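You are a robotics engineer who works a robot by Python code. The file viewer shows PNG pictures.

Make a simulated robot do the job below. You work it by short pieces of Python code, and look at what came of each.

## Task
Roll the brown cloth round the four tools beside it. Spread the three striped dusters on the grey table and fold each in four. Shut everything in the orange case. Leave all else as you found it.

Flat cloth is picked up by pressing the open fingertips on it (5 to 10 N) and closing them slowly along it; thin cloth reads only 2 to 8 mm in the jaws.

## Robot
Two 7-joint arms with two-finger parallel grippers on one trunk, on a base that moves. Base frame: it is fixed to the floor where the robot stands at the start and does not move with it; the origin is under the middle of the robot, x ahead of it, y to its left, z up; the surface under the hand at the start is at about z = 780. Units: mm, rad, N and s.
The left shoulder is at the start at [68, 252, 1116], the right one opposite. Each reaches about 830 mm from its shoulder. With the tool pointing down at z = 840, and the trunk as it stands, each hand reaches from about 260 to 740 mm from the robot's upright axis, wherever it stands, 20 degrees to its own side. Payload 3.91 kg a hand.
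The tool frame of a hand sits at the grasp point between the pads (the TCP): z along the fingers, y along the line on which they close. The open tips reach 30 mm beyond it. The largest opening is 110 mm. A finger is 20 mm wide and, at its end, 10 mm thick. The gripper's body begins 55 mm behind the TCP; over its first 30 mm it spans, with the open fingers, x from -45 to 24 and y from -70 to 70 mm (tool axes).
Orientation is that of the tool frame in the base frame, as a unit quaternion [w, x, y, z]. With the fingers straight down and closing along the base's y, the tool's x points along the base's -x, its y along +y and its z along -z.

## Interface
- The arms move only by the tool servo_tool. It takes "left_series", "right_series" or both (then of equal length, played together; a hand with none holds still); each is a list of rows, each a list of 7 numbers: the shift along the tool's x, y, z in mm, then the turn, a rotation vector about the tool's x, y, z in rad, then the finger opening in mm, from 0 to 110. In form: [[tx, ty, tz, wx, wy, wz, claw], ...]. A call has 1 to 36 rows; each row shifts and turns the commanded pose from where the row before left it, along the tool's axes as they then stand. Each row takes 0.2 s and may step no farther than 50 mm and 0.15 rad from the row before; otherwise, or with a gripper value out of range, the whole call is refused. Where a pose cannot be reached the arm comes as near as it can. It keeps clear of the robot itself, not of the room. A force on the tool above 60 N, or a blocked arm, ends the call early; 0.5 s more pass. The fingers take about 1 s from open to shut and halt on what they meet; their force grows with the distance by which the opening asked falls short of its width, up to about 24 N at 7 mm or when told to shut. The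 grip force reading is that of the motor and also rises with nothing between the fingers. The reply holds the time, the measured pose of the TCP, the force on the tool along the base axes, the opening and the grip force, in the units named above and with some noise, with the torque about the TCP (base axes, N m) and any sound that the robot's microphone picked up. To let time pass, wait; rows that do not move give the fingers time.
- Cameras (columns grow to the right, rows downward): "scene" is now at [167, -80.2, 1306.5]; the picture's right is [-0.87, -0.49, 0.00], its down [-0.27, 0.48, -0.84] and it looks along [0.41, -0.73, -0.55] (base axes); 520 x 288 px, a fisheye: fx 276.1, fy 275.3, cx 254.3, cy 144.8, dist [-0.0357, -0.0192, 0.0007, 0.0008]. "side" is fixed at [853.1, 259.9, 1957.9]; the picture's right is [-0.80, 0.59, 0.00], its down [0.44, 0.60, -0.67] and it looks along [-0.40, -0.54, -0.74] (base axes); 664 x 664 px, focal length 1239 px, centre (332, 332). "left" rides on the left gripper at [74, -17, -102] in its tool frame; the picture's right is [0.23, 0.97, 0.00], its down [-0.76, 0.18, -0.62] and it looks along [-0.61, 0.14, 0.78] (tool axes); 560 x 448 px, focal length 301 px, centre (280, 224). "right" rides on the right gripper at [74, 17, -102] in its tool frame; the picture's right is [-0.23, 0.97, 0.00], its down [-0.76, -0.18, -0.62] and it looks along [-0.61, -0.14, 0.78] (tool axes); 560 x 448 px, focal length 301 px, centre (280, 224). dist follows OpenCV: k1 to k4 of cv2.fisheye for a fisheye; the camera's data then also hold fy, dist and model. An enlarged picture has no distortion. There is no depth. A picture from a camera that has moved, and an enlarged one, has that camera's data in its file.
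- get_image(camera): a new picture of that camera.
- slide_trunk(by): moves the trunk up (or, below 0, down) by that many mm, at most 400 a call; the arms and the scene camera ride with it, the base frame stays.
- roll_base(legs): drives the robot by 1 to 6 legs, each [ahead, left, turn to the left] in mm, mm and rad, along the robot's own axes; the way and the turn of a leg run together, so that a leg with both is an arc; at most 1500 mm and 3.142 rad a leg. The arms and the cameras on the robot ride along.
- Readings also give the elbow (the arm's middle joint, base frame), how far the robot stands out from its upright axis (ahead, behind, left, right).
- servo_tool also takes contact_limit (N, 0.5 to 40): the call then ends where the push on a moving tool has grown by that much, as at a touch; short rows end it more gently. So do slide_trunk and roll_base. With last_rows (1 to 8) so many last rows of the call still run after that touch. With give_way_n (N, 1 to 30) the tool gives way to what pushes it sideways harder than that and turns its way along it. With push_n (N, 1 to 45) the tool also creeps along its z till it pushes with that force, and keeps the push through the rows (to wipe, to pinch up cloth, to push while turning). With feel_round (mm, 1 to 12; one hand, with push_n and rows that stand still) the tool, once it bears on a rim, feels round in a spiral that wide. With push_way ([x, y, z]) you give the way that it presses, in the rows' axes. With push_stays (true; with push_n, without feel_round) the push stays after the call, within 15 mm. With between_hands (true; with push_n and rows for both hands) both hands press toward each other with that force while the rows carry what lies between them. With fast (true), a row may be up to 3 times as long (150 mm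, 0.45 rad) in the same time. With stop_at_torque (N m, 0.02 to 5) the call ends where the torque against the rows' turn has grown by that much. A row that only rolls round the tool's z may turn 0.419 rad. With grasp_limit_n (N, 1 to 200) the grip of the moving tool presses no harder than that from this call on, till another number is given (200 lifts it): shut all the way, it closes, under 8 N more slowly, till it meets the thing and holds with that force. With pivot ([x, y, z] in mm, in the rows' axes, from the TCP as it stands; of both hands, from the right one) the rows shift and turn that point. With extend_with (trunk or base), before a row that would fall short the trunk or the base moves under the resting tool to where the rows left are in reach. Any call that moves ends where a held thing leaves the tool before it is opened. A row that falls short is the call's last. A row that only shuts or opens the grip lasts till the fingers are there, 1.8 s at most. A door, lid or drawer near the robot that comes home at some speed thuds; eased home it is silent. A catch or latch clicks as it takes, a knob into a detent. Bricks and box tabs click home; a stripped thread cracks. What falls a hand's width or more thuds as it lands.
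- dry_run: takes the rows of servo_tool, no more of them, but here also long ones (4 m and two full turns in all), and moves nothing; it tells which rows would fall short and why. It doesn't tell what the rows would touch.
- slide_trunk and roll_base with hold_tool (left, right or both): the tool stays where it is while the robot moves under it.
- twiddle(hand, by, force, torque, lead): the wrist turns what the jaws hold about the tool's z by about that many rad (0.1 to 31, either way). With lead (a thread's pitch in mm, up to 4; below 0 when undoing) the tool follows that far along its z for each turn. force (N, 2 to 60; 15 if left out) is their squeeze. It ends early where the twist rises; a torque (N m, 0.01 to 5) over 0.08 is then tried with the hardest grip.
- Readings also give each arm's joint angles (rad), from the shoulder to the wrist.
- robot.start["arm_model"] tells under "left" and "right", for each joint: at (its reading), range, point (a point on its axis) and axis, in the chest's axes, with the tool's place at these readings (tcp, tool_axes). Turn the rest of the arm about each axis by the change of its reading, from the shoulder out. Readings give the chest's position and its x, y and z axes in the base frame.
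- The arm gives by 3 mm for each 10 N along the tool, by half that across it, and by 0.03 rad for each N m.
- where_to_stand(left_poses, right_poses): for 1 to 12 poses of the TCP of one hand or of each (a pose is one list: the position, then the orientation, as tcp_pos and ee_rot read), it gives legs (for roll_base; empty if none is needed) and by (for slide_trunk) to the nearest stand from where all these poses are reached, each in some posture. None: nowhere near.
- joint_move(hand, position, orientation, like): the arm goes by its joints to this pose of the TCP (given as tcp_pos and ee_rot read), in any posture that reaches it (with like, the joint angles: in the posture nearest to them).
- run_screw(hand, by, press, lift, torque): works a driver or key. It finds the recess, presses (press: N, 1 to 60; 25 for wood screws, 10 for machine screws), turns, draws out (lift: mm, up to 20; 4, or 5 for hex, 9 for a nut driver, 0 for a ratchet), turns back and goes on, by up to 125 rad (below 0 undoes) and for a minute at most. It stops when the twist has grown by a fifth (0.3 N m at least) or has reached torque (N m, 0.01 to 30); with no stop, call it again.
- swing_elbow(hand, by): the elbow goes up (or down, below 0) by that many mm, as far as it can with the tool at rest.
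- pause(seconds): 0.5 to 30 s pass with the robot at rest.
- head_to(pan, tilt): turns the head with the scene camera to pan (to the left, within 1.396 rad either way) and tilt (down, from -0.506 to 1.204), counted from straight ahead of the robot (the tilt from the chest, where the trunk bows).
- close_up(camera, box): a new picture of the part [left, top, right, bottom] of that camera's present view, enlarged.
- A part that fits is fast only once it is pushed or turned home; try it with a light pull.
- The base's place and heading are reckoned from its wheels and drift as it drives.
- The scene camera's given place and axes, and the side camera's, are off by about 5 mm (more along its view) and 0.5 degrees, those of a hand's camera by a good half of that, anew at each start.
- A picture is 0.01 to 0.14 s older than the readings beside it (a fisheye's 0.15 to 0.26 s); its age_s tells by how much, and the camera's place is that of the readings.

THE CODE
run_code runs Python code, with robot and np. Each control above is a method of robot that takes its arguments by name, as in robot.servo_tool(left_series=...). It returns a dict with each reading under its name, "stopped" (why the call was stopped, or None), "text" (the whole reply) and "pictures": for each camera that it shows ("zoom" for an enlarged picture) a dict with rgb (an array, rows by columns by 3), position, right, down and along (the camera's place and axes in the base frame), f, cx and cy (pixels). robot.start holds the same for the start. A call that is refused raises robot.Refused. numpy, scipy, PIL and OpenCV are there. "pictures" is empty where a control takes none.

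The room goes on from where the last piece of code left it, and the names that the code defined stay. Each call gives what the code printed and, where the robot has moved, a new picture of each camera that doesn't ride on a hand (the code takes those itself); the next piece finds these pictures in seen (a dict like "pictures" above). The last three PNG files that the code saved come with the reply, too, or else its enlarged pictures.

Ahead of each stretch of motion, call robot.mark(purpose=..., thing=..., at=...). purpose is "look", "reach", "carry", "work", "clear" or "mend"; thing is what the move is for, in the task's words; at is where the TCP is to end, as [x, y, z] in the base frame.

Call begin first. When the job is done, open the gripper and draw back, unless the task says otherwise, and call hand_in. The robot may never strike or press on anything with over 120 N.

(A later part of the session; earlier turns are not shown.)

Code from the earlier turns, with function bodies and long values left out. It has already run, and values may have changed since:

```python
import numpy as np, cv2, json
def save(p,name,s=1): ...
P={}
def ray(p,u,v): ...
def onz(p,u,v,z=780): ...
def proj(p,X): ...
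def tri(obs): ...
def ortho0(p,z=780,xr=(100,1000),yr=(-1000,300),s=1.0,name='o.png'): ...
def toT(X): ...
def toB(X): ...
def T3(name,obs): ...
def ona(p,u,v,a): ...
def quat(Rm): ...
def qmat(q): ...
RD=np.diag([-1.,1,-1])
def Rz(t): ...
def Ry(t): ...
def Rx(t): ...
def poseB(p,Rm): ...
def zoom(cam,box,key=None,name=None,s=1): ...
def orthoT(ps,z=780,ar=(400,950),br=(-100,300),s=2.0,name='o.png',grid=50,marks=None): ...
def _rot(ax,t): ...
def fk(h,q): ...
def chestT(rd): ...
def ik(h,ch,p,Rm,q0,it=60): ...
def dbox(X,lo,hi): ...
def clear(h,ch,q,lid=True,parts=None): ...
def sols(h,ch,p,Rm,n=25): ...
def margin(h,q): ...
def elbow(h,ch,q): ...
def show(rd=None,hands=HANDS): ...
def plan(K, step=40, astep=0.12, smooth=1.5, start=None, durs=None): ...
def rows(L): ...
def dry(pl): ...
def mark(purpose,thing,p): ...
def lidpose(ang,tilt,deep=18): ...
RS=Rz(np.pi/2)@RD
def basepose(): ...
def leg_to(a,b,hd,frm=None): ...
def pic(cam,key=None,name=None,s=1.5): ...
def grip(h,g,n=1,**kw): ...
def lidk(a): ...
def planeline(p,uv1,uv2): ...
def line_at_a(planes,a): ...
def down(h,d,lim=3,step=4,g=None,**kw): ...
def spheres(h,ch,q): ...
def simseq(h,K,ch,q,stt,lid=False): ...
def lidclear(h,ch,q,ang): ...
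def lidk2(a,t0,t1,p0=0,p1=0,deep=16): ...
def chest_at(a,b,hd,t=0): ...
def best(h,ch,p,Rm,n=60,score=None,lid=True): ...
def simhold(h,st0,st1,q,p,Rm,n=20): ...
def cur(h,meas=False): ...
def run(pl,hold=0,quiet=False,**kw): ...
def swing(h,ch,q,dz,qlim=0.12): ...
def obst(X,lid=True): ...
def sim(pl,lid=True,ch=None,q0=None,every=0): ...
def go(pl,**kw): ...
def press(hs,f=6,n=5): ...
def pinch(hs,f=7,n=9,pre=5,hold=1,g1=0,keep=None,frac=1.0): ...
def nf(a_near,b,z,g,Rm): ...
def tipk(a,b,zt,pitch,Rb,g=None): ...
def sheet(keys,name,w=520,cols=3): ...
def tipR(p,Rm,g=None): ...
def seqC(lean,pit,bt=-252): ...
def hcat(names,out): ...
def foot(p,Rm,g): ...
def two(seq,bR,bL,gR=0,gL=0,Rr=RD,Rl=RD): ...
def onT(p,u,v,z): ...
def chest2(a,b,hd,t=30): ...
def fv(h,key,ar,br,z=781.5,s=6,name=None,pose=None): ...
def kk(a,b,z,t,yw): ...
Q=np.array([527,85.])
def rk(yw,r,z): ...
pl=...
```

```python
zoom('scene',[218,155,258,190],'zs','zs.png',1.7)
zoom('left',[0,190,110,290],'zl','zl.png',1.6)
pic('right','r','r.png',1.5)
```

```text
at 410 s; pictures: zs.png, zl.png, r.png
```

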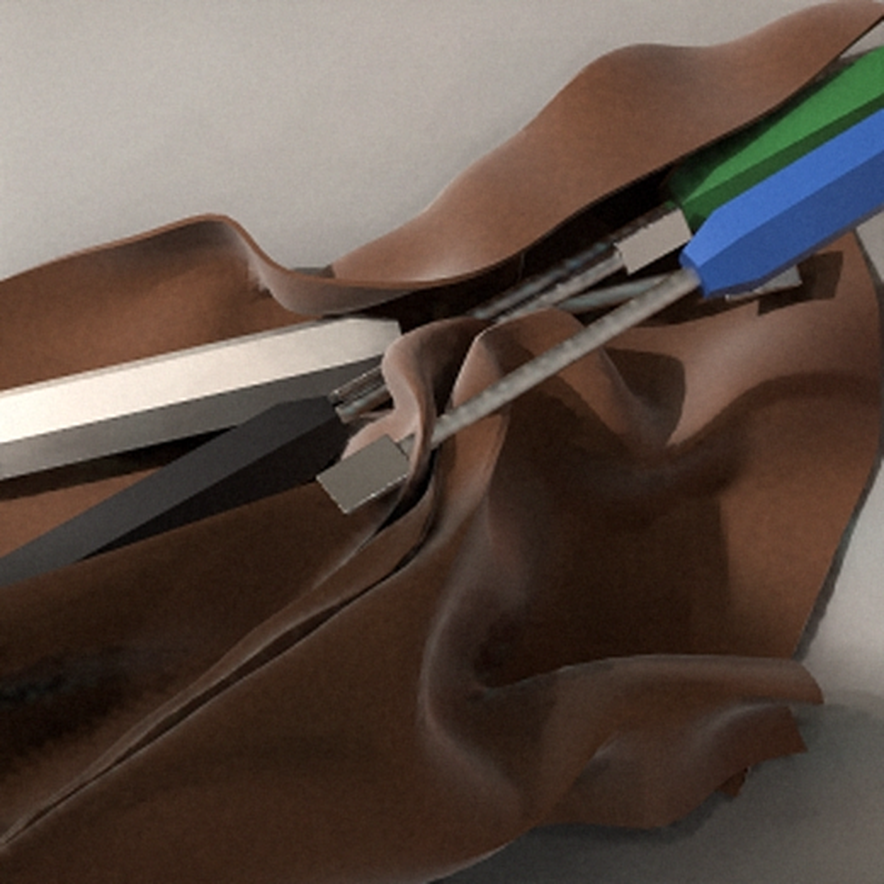

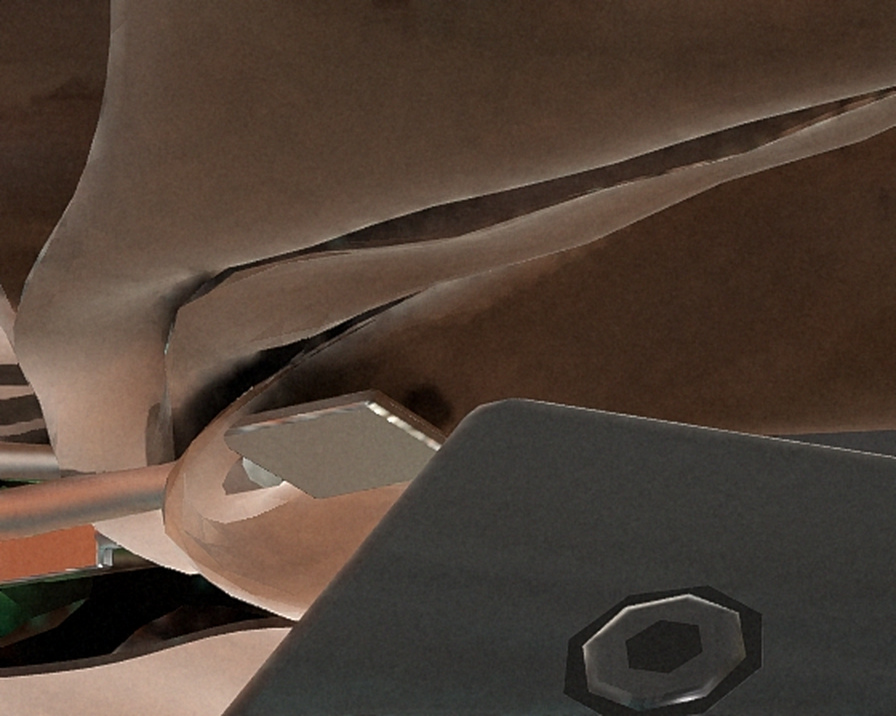

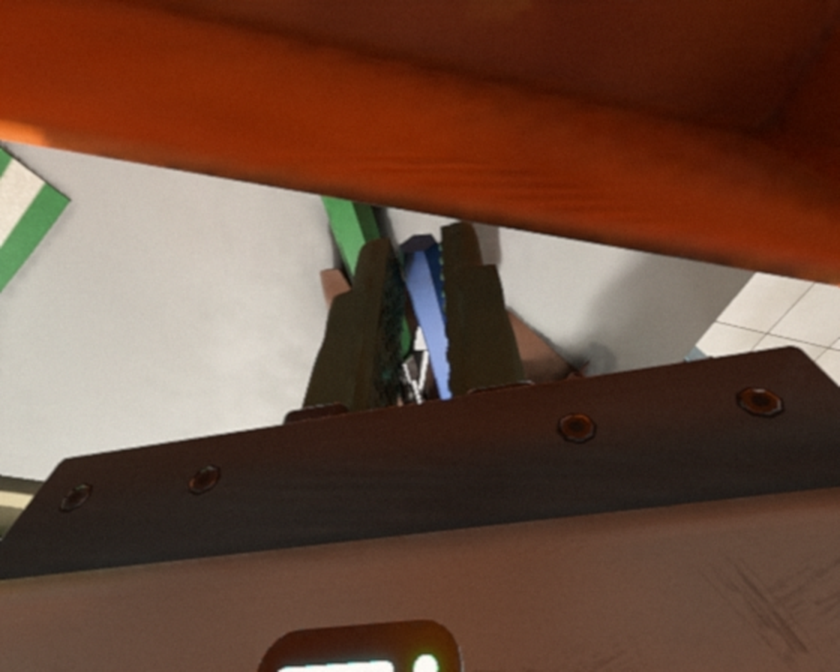

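```python
mark('mend','blue tool',(589,-40,870))
pl=plan({'right':[((589,-40,870),None,0)],'left':[tipk(450,231,804,0,RD,0)]},step=2.5,smooth=0.5)
go(pl,contact_limit=9)
zoom('scene',[170,110,295,225],'zs','zs.png',1.7)
zoom('scene',[212,152,256,190],'zs2','zs2.png',1.7)
```

```text
sim right worst (18, 'caseL', 'body', 0) arm (49, 'lid', 'elbow', 4) ok True q [1.95, 0.22, -1.73, 1.46, 1.53, -1.37, -1.07]
 sim left worst (108, 'table', 'body', 6) arm (164, 'cream', 'elbow', 0) ok True q [1.35, 0.94, -1.35, 2.45, 1.07, -1.65, 1.74]
dry 7 rows: every row is in reach
t 411.4 stopped: None | base [102.1 121.6] -0.291 chest z 1154.9
  right p [587.9 -39.2 869.3] z [-0.0, 0.0, -1.0] x [0.44, -0.9, -0.0] F [-2.7  4.  -1.6] op 14.5 gf 24.4 el [ 390.5 -269.9 1116.9] q [1.95, 0.22, -1.73, 1.46, 1.52, -1.38, -1.07]
  left p [451.5 230.  833.4] z [-0.0, 0.01, -1.0] x [-1.0, 0.01, 0.0] F [ 1.8 -3.5  0.2] op 2.1 gf 23.6 el [ 476.8  536.2 1013.1] q [1.35, 0.93, -1.35, 2.44, 1.07, -1.66, 1.73]
   * left joints allow a turn about the tool's z of [4.887, -1.396]
   * right joints allow a turn about the tool's z of [4.014, -1.92]
   * stops so far 1
at 412 s; pictures: scene, side, zs.png, zs2.png
```

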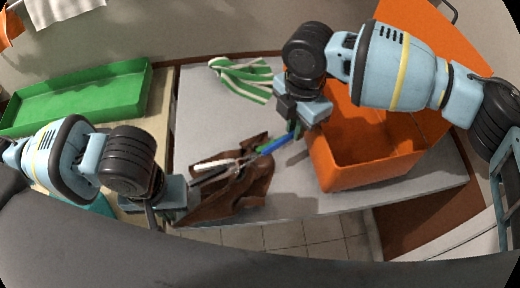

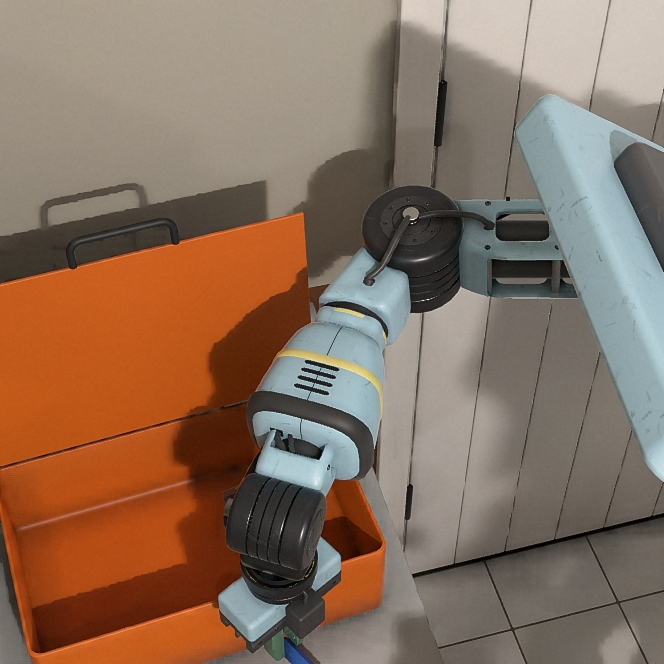

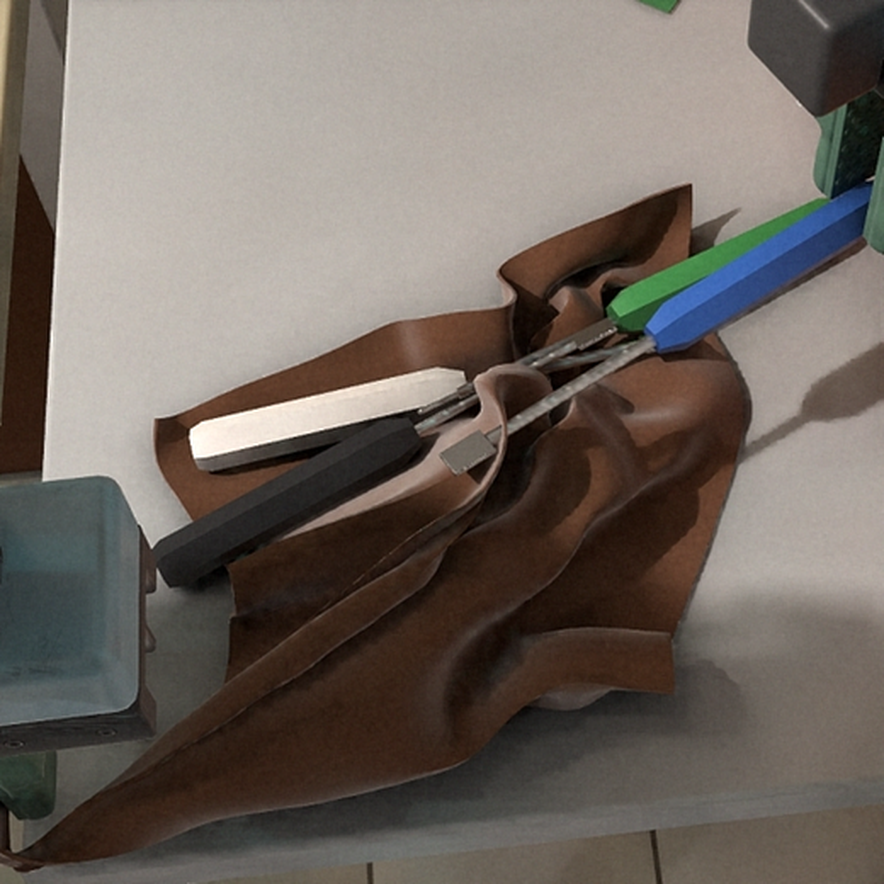

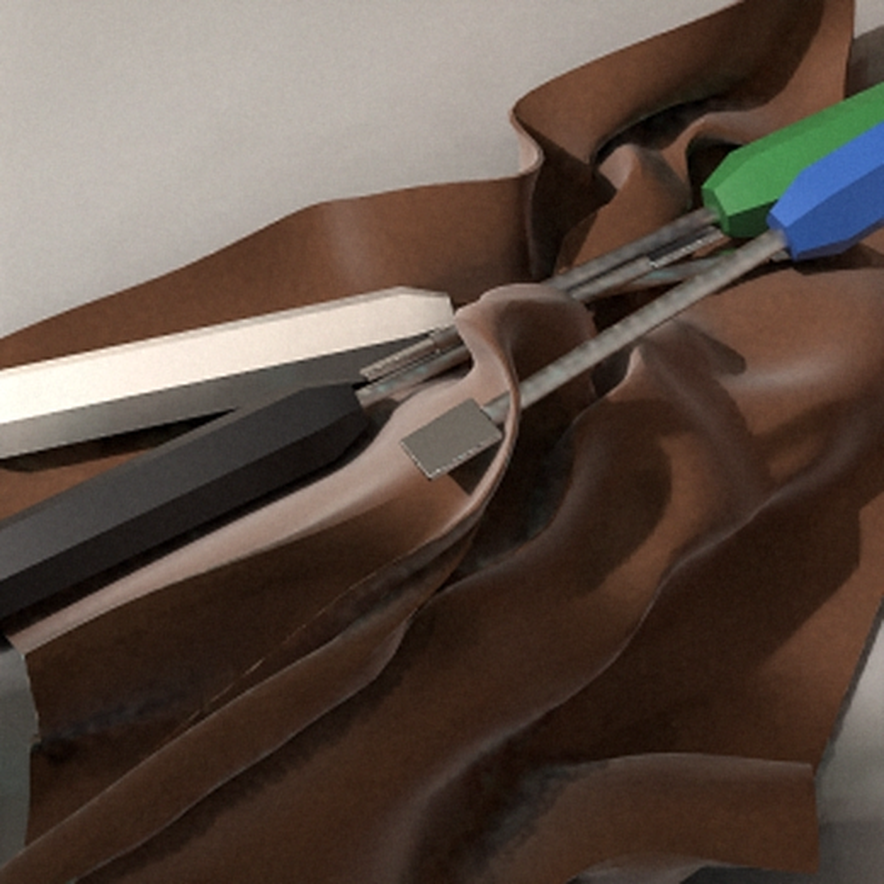

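```python
mark('mend','blue tool',(591,-42,878))
pl=plan({'right':[((591,-42,878),None,0)],'left':[tipk(444,244,802,0,RD,0)]},step=2.5,smooth=0.5)
go(pl,contact_limit=7)
zoom('scene',[160,110,295,225],'zs','zs.png',1.7)
zoom('scene',[212,150,256,190],'zs2','zs2.png',1.7)
```

```text
sim right worst (30, 'caseL', 'body', 0) arm (49, 'lid', 'elbow', 0) ok True q [1.96, 0.23, -1.72, 1.46, 1.54, -1.39, -1.08]
 sim left worst (106, 'table', 'body', 6) arm (166, 'cream', 'elbow', 0) ok True q [1.33, 0.99, -1.35, 2.48, 1.05, -1.63, 1.73]
dry 7 rows: every row is in reach
t 413.9 stopped: None | base [102.1 121.6] -0.291 chest z 1154.9
  right p [590.3 -42.6 877.7] z [0.0, 0.0, -1.0] x [0.44, -0.9, 0.0] F [-0.4  0.2 -0.9] op 14.5 gf 24.1 el [ 389.9 -272.4 1121. ] q [1.96, 0.22, -1.72, 1.46, 1.53, -1.4, -1.07]
  left p [444.4 244.2 831.5] z [-0.0, 0.01, -1.0] x [-1.0, 0.01, 0.0] F [-0.4 -0.  -0.1] op 1.8 gf 23.4 el [ 467.2  549.7 1016.9] q [1.34, 0.98, -1.36, 2.47, 1.05, -1.65, 1.73]
   * left joints allow a turn about the tool's z of [4.887, -1.396]
   * right joints allow a turn about the tool's z of [4.014, -1.92]
   * stops so far 1
at 414 s; pictures: scene, side, zs.png, zs2.png
```

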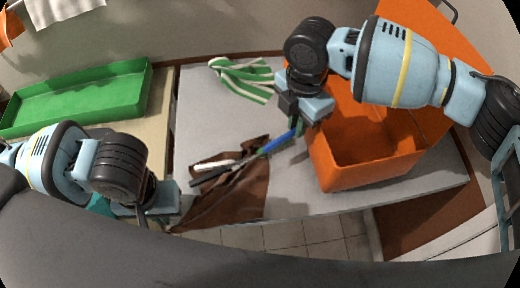

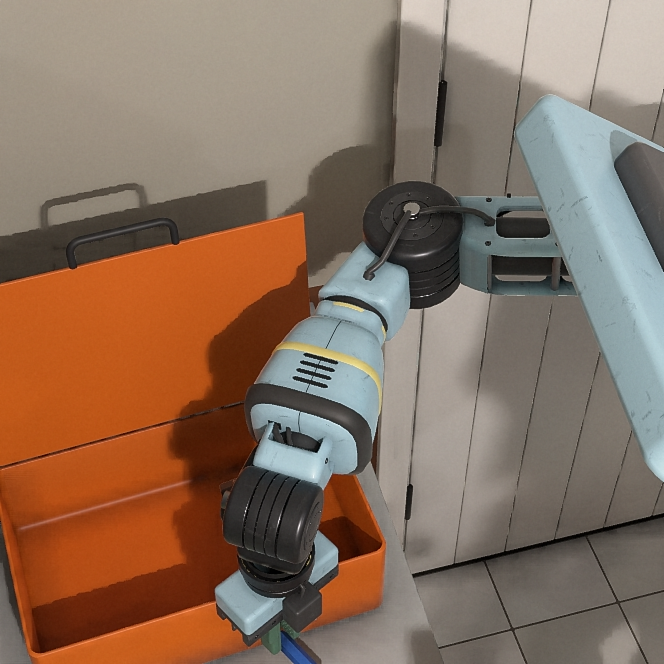

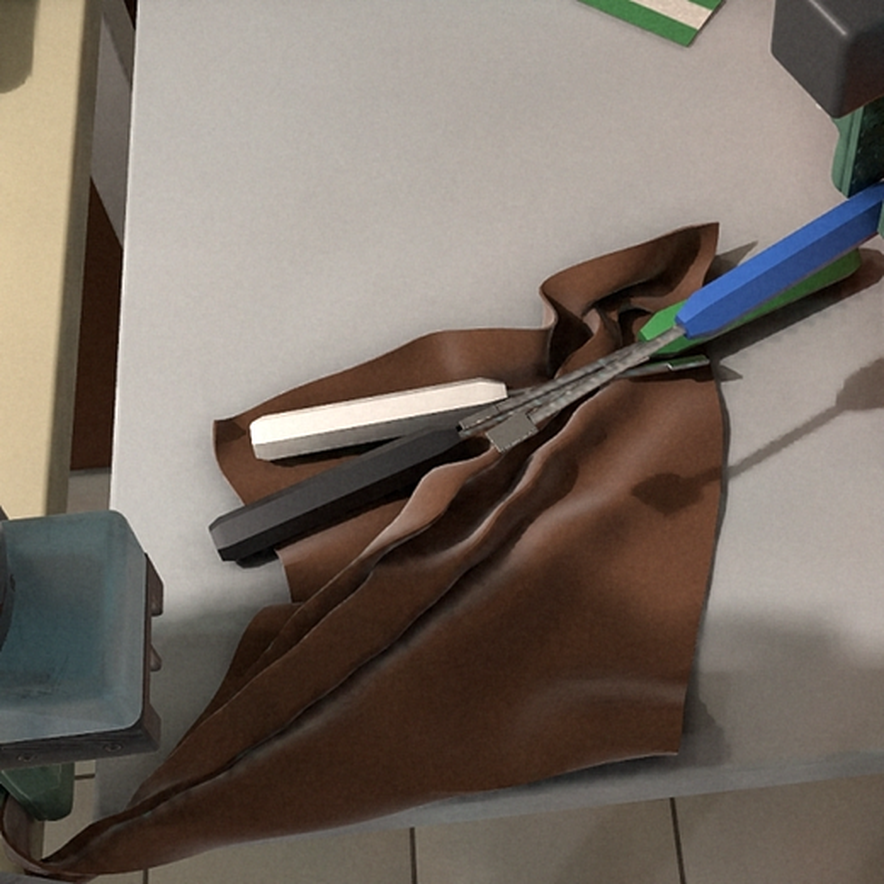

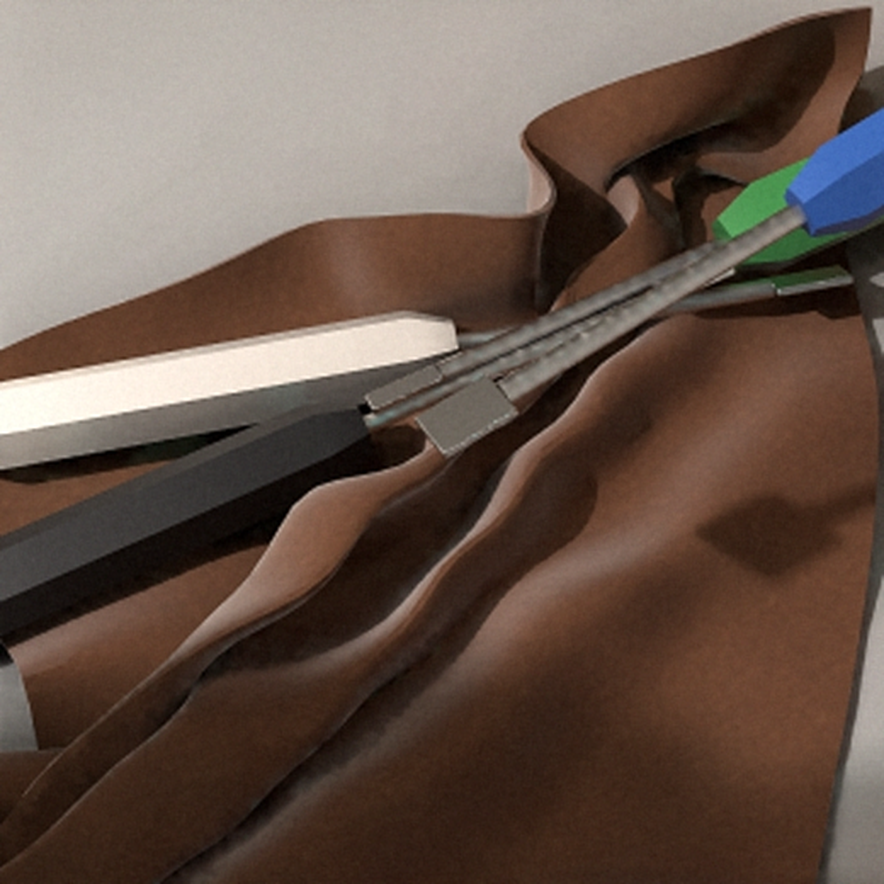

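```python
zoom('scene',[150,105,295,240],'zs')
orthoT(P['zs'],z=783,ar=(400,700),br=(-80,270),s=3,name='o.png',grid=20);
pic('left','l','l.png',1.5)
```

```text
at 414 s; pictures: o.png, l.png
```

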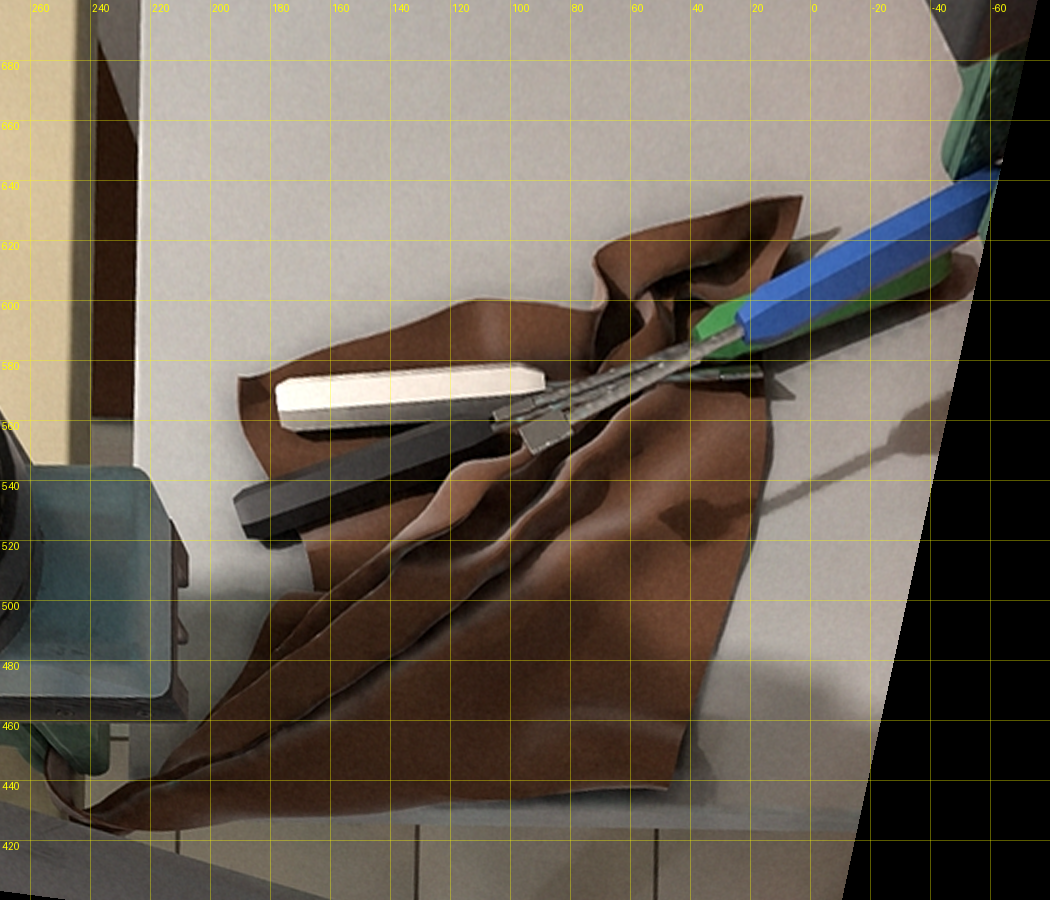

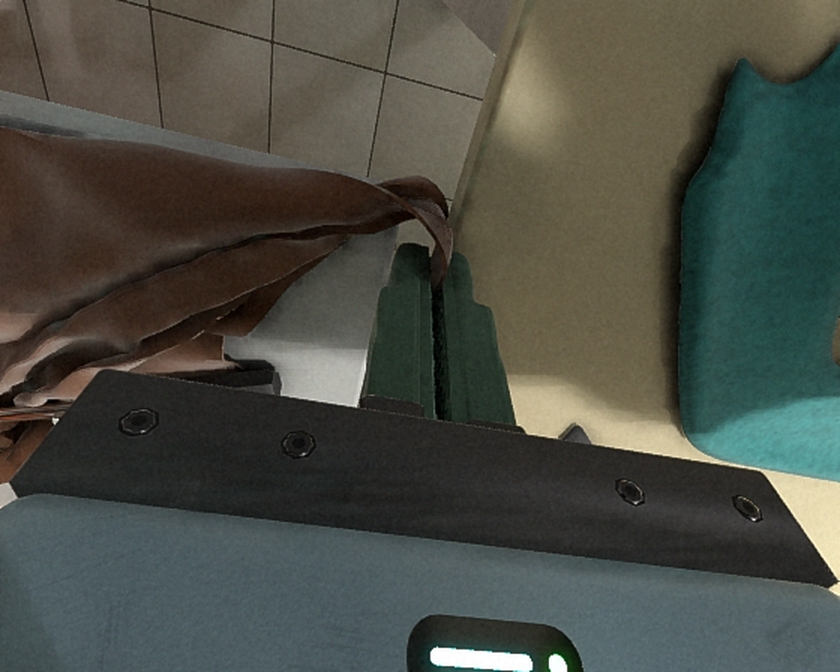

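```python
Rp=Rz(-0.45)@Rx(0.3)@RS
def cp(a,b,z,Rm=Rp): return (np.array([a,b,z],float)-Rm@np.array([10,0,32.]),Rm,0)
mark('mend','brown cloth',cp(455,58,783)[0])
pl=plan({'right':[((540,-10,885),Rz(0.1)@Rx(0.1)@RS,0),cp(470,50,830),cp(455,58,795)]},step=[30,30,15])
go(pl)
down('right',18,lim=2.5,step=3)
zoom('scene',[150,105,295,240],'zs','zs.png',1.7)
pic('right','r','r.png',1.5)
```

```text
sim right worst (39, 'caseL', 'body', 0) arm (48, 'lid', 'elbow', 2) ok True q [1.77, 0.3, -1.76, 2.01, 1.13, -1.16, 0.37]
dry 13 rows: every row is in reach
t 416.8 stopped: None | base [102.1 121.6] -0.291 chest z 1155.4
  right p [455.6  58.8 828.1] z [0.12, 0.27, -0.96] x [-0.41, -0.86, -0.29] F [-0.3 -0.  -0.9] op 14.5 gf 24.2 el [ 368.2 -290.1 1058. ] q [1.76, 0.3, -1.75, 2.0, 1.14, -1.16, 0.36]
   * right joints allow a turn about the tool's z of [3.491, -3.84]
   * stops so far 1
t 418.4 stopped: stopped in row 6 (right hand): the force on the tool changed by as much as was asked; the commanded pose now lies on the row's line, as far along as the tool got | base [102.1 121.6] -0.291 chest z 1155.4
  right p [455.2  58.3 817.8] z [0.12, 0.27, -0.96] x [-0.41, -0.86, -0.3] F [-0.3  0.1  0.1] op 14.5 gf 23.5 el [ 366.7 -289.8 1051.1] q [1.74, 0.3, -1.76, 1.99, 1.12, -1.15, 0.35]
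   * right joints allow a turn about the tool's z of [3.491, -3.84]
   * stops so far 1
   * stopped in row 6 (right hand) the force on the tool changed by as much as was asked; the commanded pose now lies on the row's line, as far along as the tool got
at 419 s; pictures: scene, side, zs.png, r.png
```

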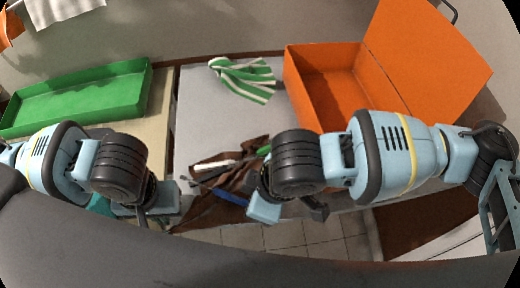

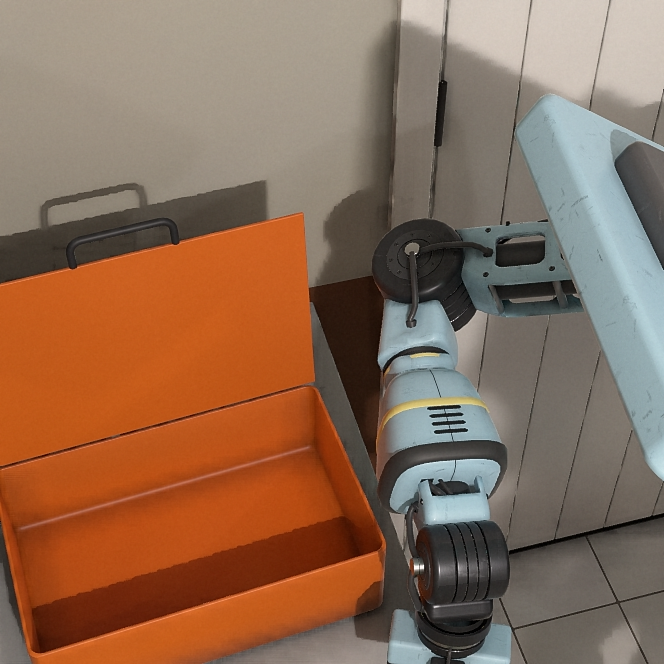

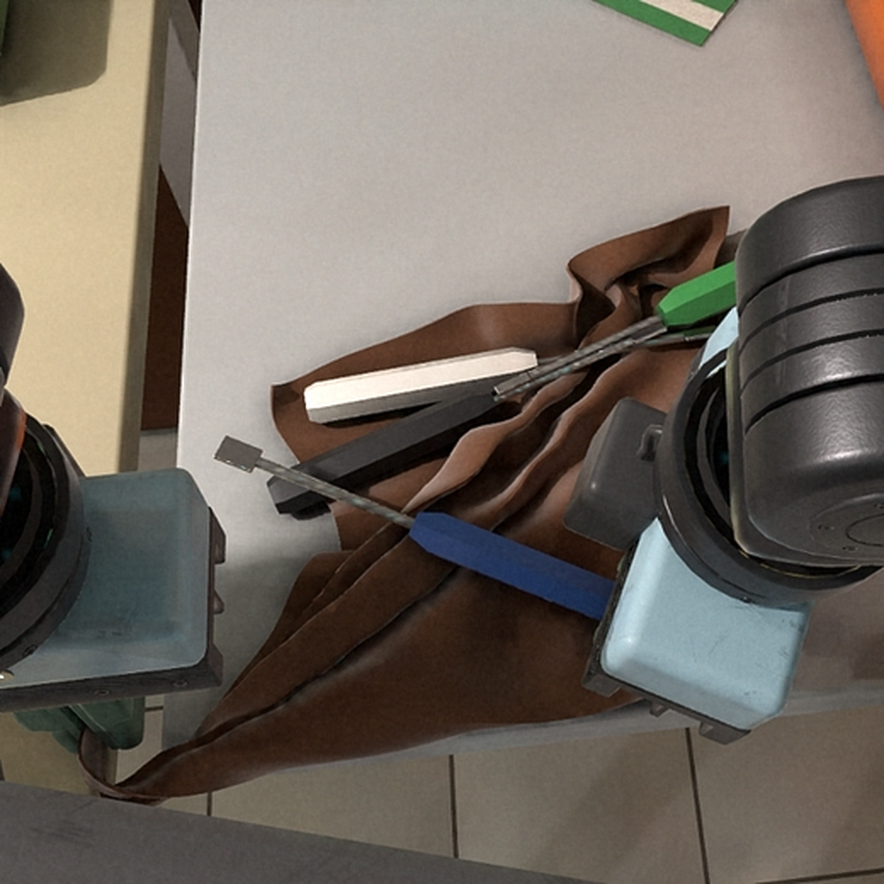

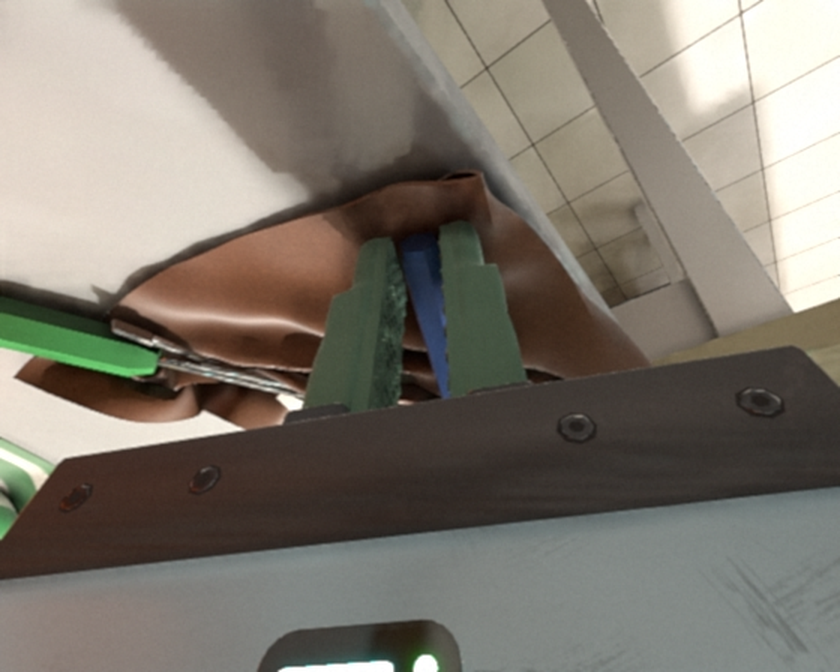

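```python
zoom('right',[220,90,380,218],'zr','zr.png',1.6)
fv('right','r',(410,520),(0,130),z=783,s=6,name='o.png');
```

```text
at 419 s; pictures: zr.png, o.png
```

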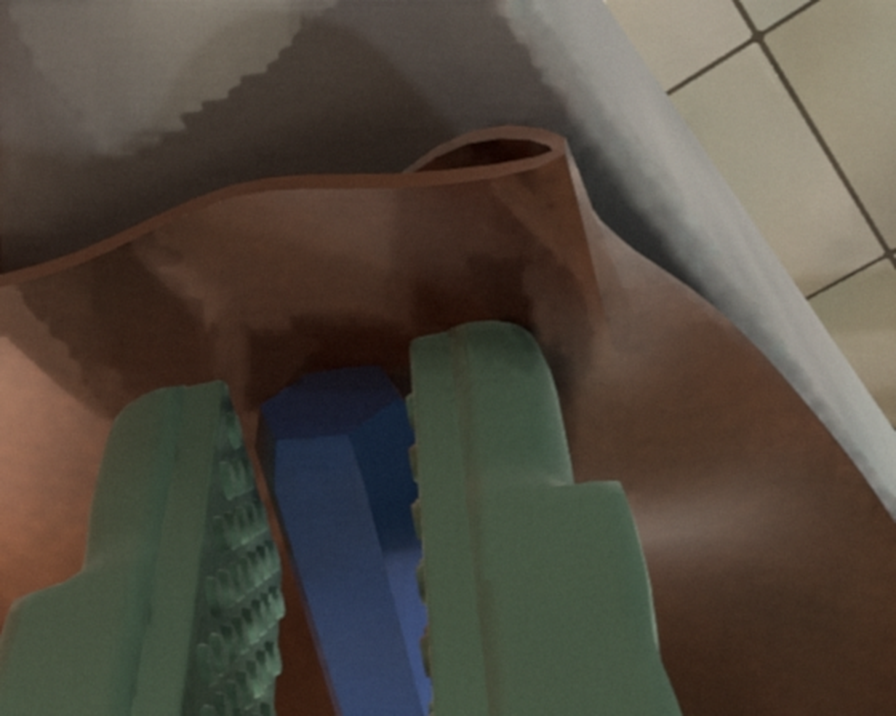

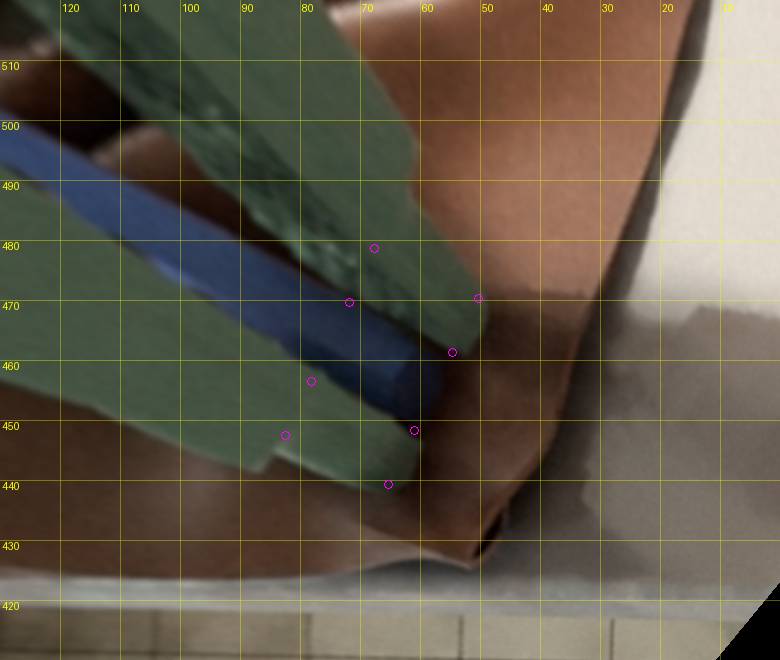

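```python
p0=cur('right')[0]
mark('mend','brown cloth',p0+[-8,-55,-1])
pl=plan({'right':[(p0+[0,0,-1.0],None,0),(p0+[-8,-55,-1.0],None,0)],'left':[tipk(445,240,800,0,RD,0),tipk(450,190,790,0,RD,0)]},step=[3,12],smooth=1)
go(pl,hold=2)
zoom('scene',[150,105,295,240],'zs','zs.png',1.7)
pic('right','r','r.png',1.5)
pic('left','l','l.png',1.5)
```

```text
sim right worst (17, 'caseN', 'body', 8) arm (58, 'lid', 'elbow', 0) ok True q [1.76, 0.47, -1.78, 2.08, 1.12, -1.12, 0.27]
 sim left worst (94, 'table', 'body', 8) arm (143, 'cream', 'elbow', 8) ok True q [1.35, 0.78, -1.38, 2.35, 1.03, -1.68, 1.78]
dry 8 rows: every row is in reach
t 420.6 stopped: None | base [102.1 121.6] -0.291 chest z 1155.4
  right p [447.3   3.6 817.6] z [0.12, 0.27, -0.95] x [-0.41, -0.86, -0.3] F [-0.1  0.9  2.1] op 14.5 gf 24.0 el [ 335.9 -337.7 1057.1] q [1.75, 0.47, -1.77, 2.08, 1.12, -1.12, 0.27]
  left p [450.3 189.9 820.5] z [-0.0, -0.0, -1.0] x [-1.0, -0.0, 0.0] F [-0.5  0.1 -0.2] op 1.8 gf 23.2 el [488.7 496.  989.1] q [1.34, 0.78, -1.36, 2.35, 1.03, -1.69, 1.78]
   * left_mean force [-0.45, 0.13, 0.01]
   * right_mean force [0.11, 0.79, 2.09]
   * left joints allow a turn about the tool's z of [5.236, -1.396]
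   * right joints allow a turn about the tool's z of [3.491, -3.84]
   * stops so far 1
at 421 s; pictures: scene, side, zs.png, r.png, l.png
```

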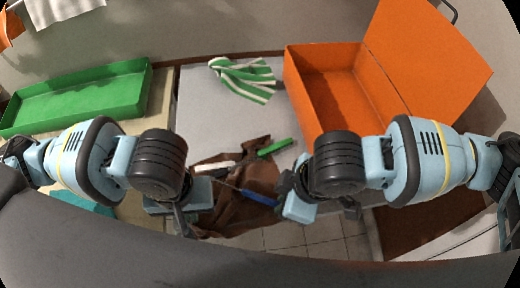

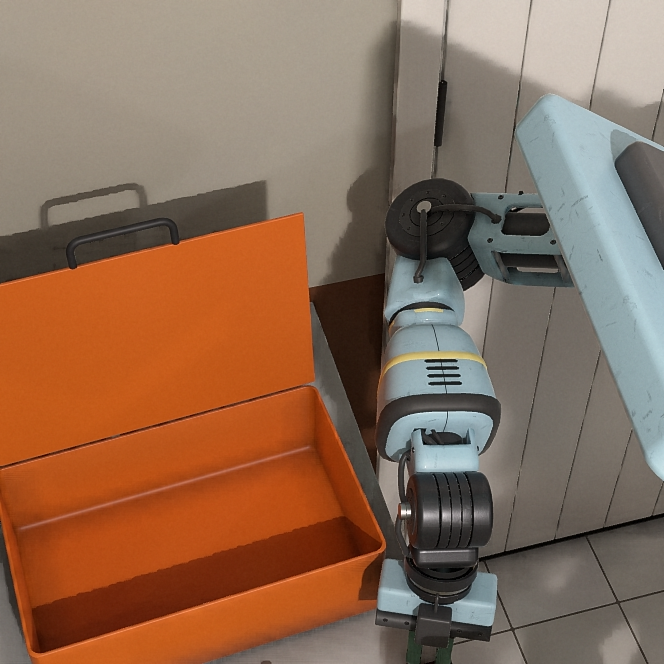

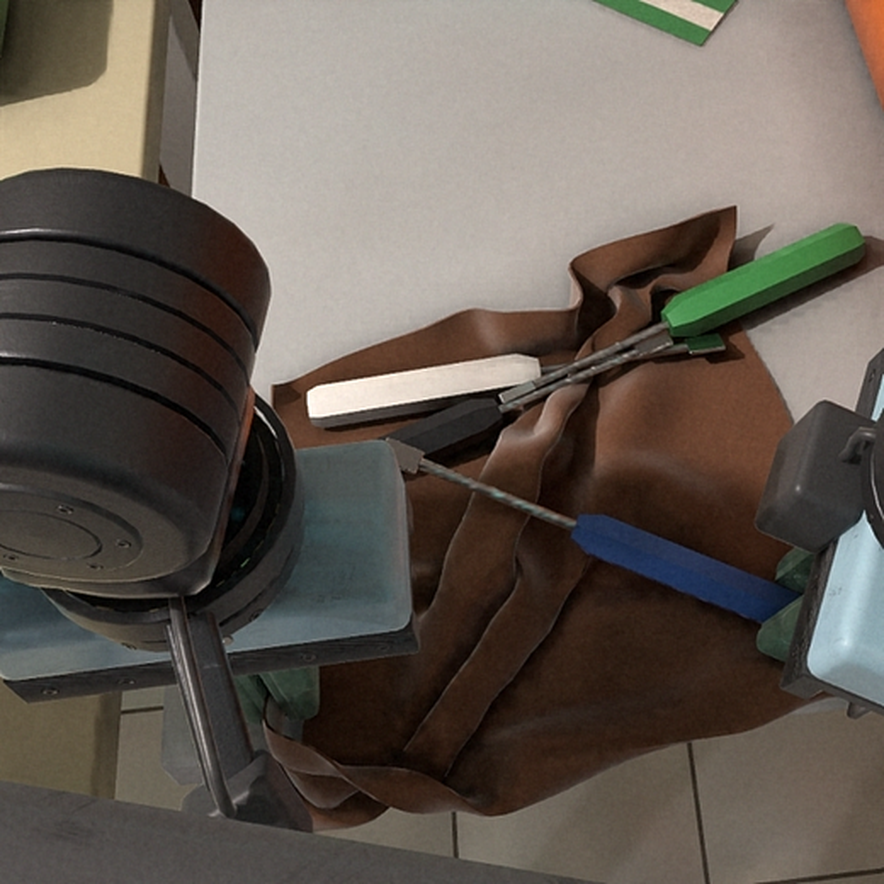

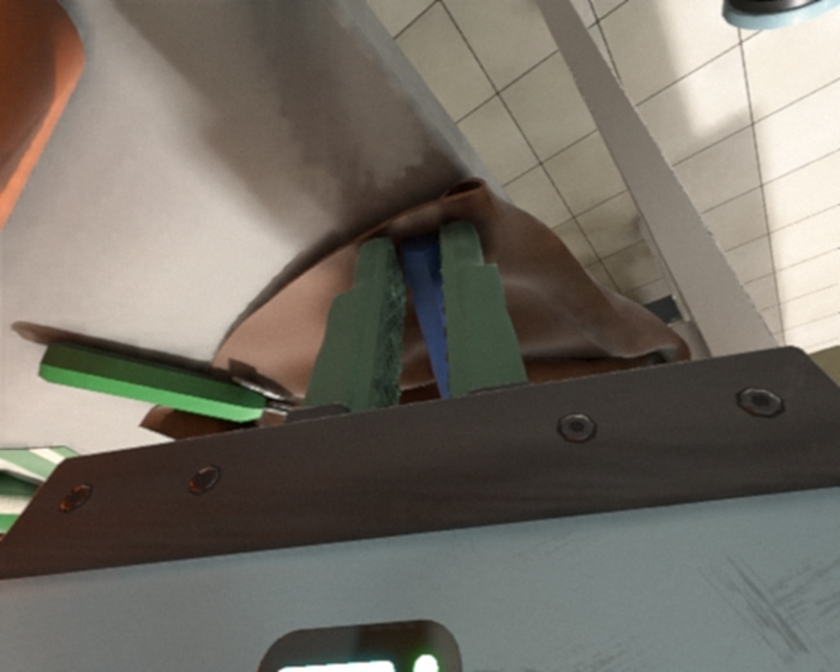

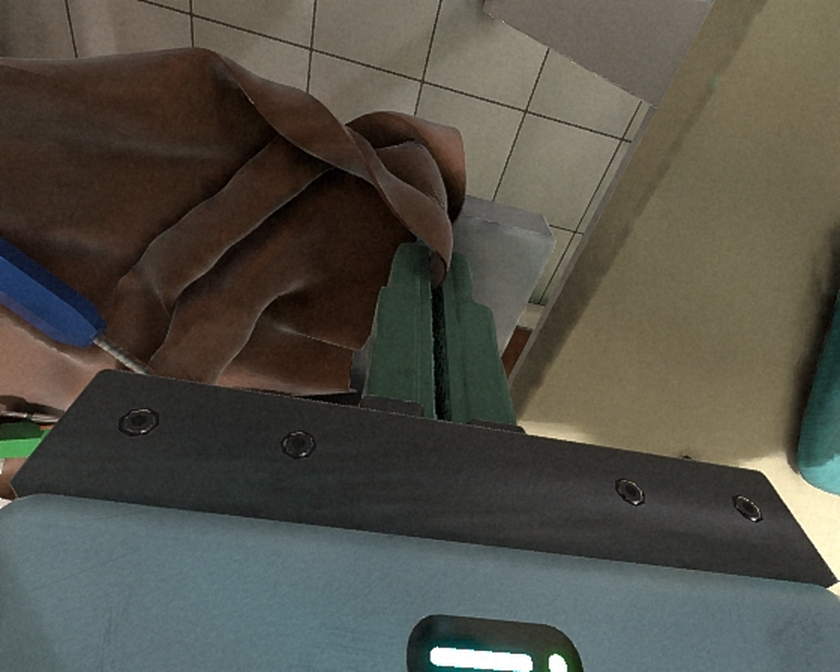

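```python
mark('mend','brown cloth',(575,197,860))
pl=plan({'left':[tipk(420,208,797,0.1,RD,0),tipk(408,212,797,0.2,RD,0),tipk(408,212,799,0.2,RD,30),tipk(420,215,850,0.15,RD,34),tipk(520,210,850,0,RD,34),tipk(573,203,830,0,RD,34)]},step=[20,20,20,30,40,30],durs=[0,0,2.5,0,0,0],smooth=1.2)
go(pl)
zoom('scene',[150,105,295,240],'zs','zs.png',1.7)
pic('right','r','r.png',1.5)
pic('left','l','l.png',1.5)
```

```text
sim left worst (85, 'cream', 'body', 4) arm (109, 'cream', 'elbow', 6) ok False q [1.32, 0.77, -1.03, 2.06, 1.14, -1.8, 1.39]
dry 13 rows: left hand would fall short: row 3, 4, 7 (row 3: joint 4 at its end (1 is at the shoulder); short by 10.0 mm and 0.035 rad; another posture of the arm reaches the last pose; with extend_with the robot looks for a place from which the rows are in reach)
Traceback (most recent call last):
  File "code185", line 4, in <module>
    go(pl)
    ~~^^^^
  File "code55", line 28, in go
    if not dry(pl): raise RuntimeError('short in dry run; not run')
                    ^^^^^^^^^^^^^^^^^^^^^^^^^^^^^^^^^^^^^^^^^^^^^^^
RuntimeError: short in dry run; not run
at 421 s; pictures: scene, side
```

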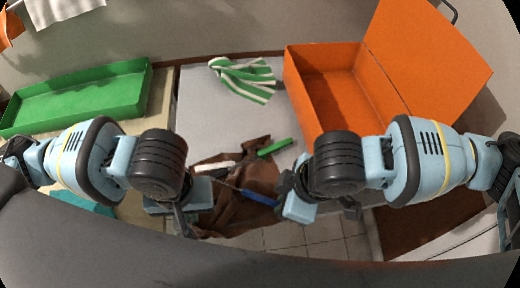

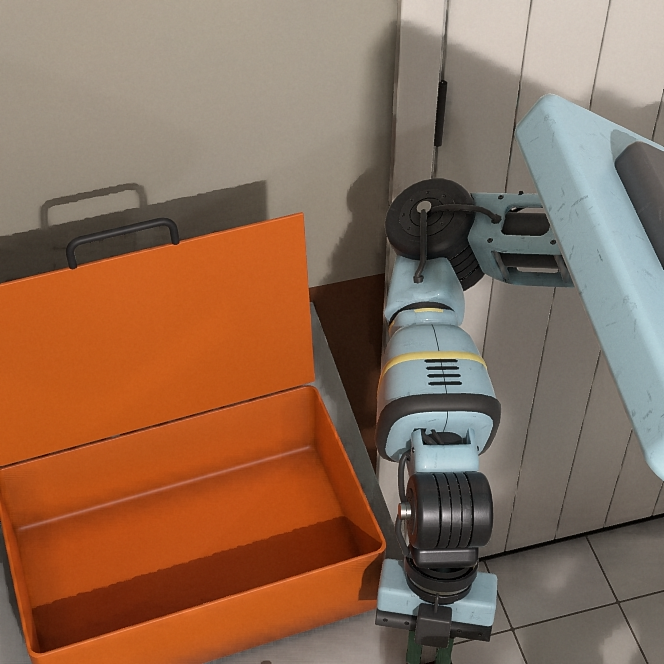

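```python
mark('mend','brown cloth',(570,195,872))
pl=plan({'left':[tipk(422,205,795,0,RD,0),tipk(412,208,795,0,RD,0),tipk(412,208,797,0,RD,30),tipk(440,212,845,0,RD,34),tipk(510,205,855,0,Rz(-0.6)@RD,34),tipk(570,195,842,0,Rz(-1.3)@RD,34)]},step=[20,20,20,30,40,30],astep=0.14,durs=[0,0,2.5,0,0,0],smooth=1.2)
go(pl)
zoom('scene',[150,105,295,240],'zs','zs.png',1.7)
pic('right','r','r.png',1.5)
pic('left','l','l.png',1.5)
```

```text
sim left worst (94, 'table', 'body', 0) arm (138, 'cream', 'elbow', 3) ok False q [1.6, 0.83, -1.34, 2.06, 1.28, -1.63, 0.19]
dry 17 rows: every row is in reach
t 424.4 stopped: None | base [102.1 121.6] -0.291 chest z 1156.5
  left p [569.6 194.1 871. ] z [0.0, 0.0, -1.0] x [-0.26, 0.97, 0.0] F [-0.3  0.6 -0.2] op 32.0 gf 0.0 el [ 516.1  497.6 1050.9] q [1.59, 0.82, -1.34, 2.06, 1.28, -1.63, 0.18]
   * left joints allow a turn about the tool's z of [3.142, -2.967]
   * stops so far 1
at 424 s; pictures: scene, side, zs.png, r.png, l.png
```

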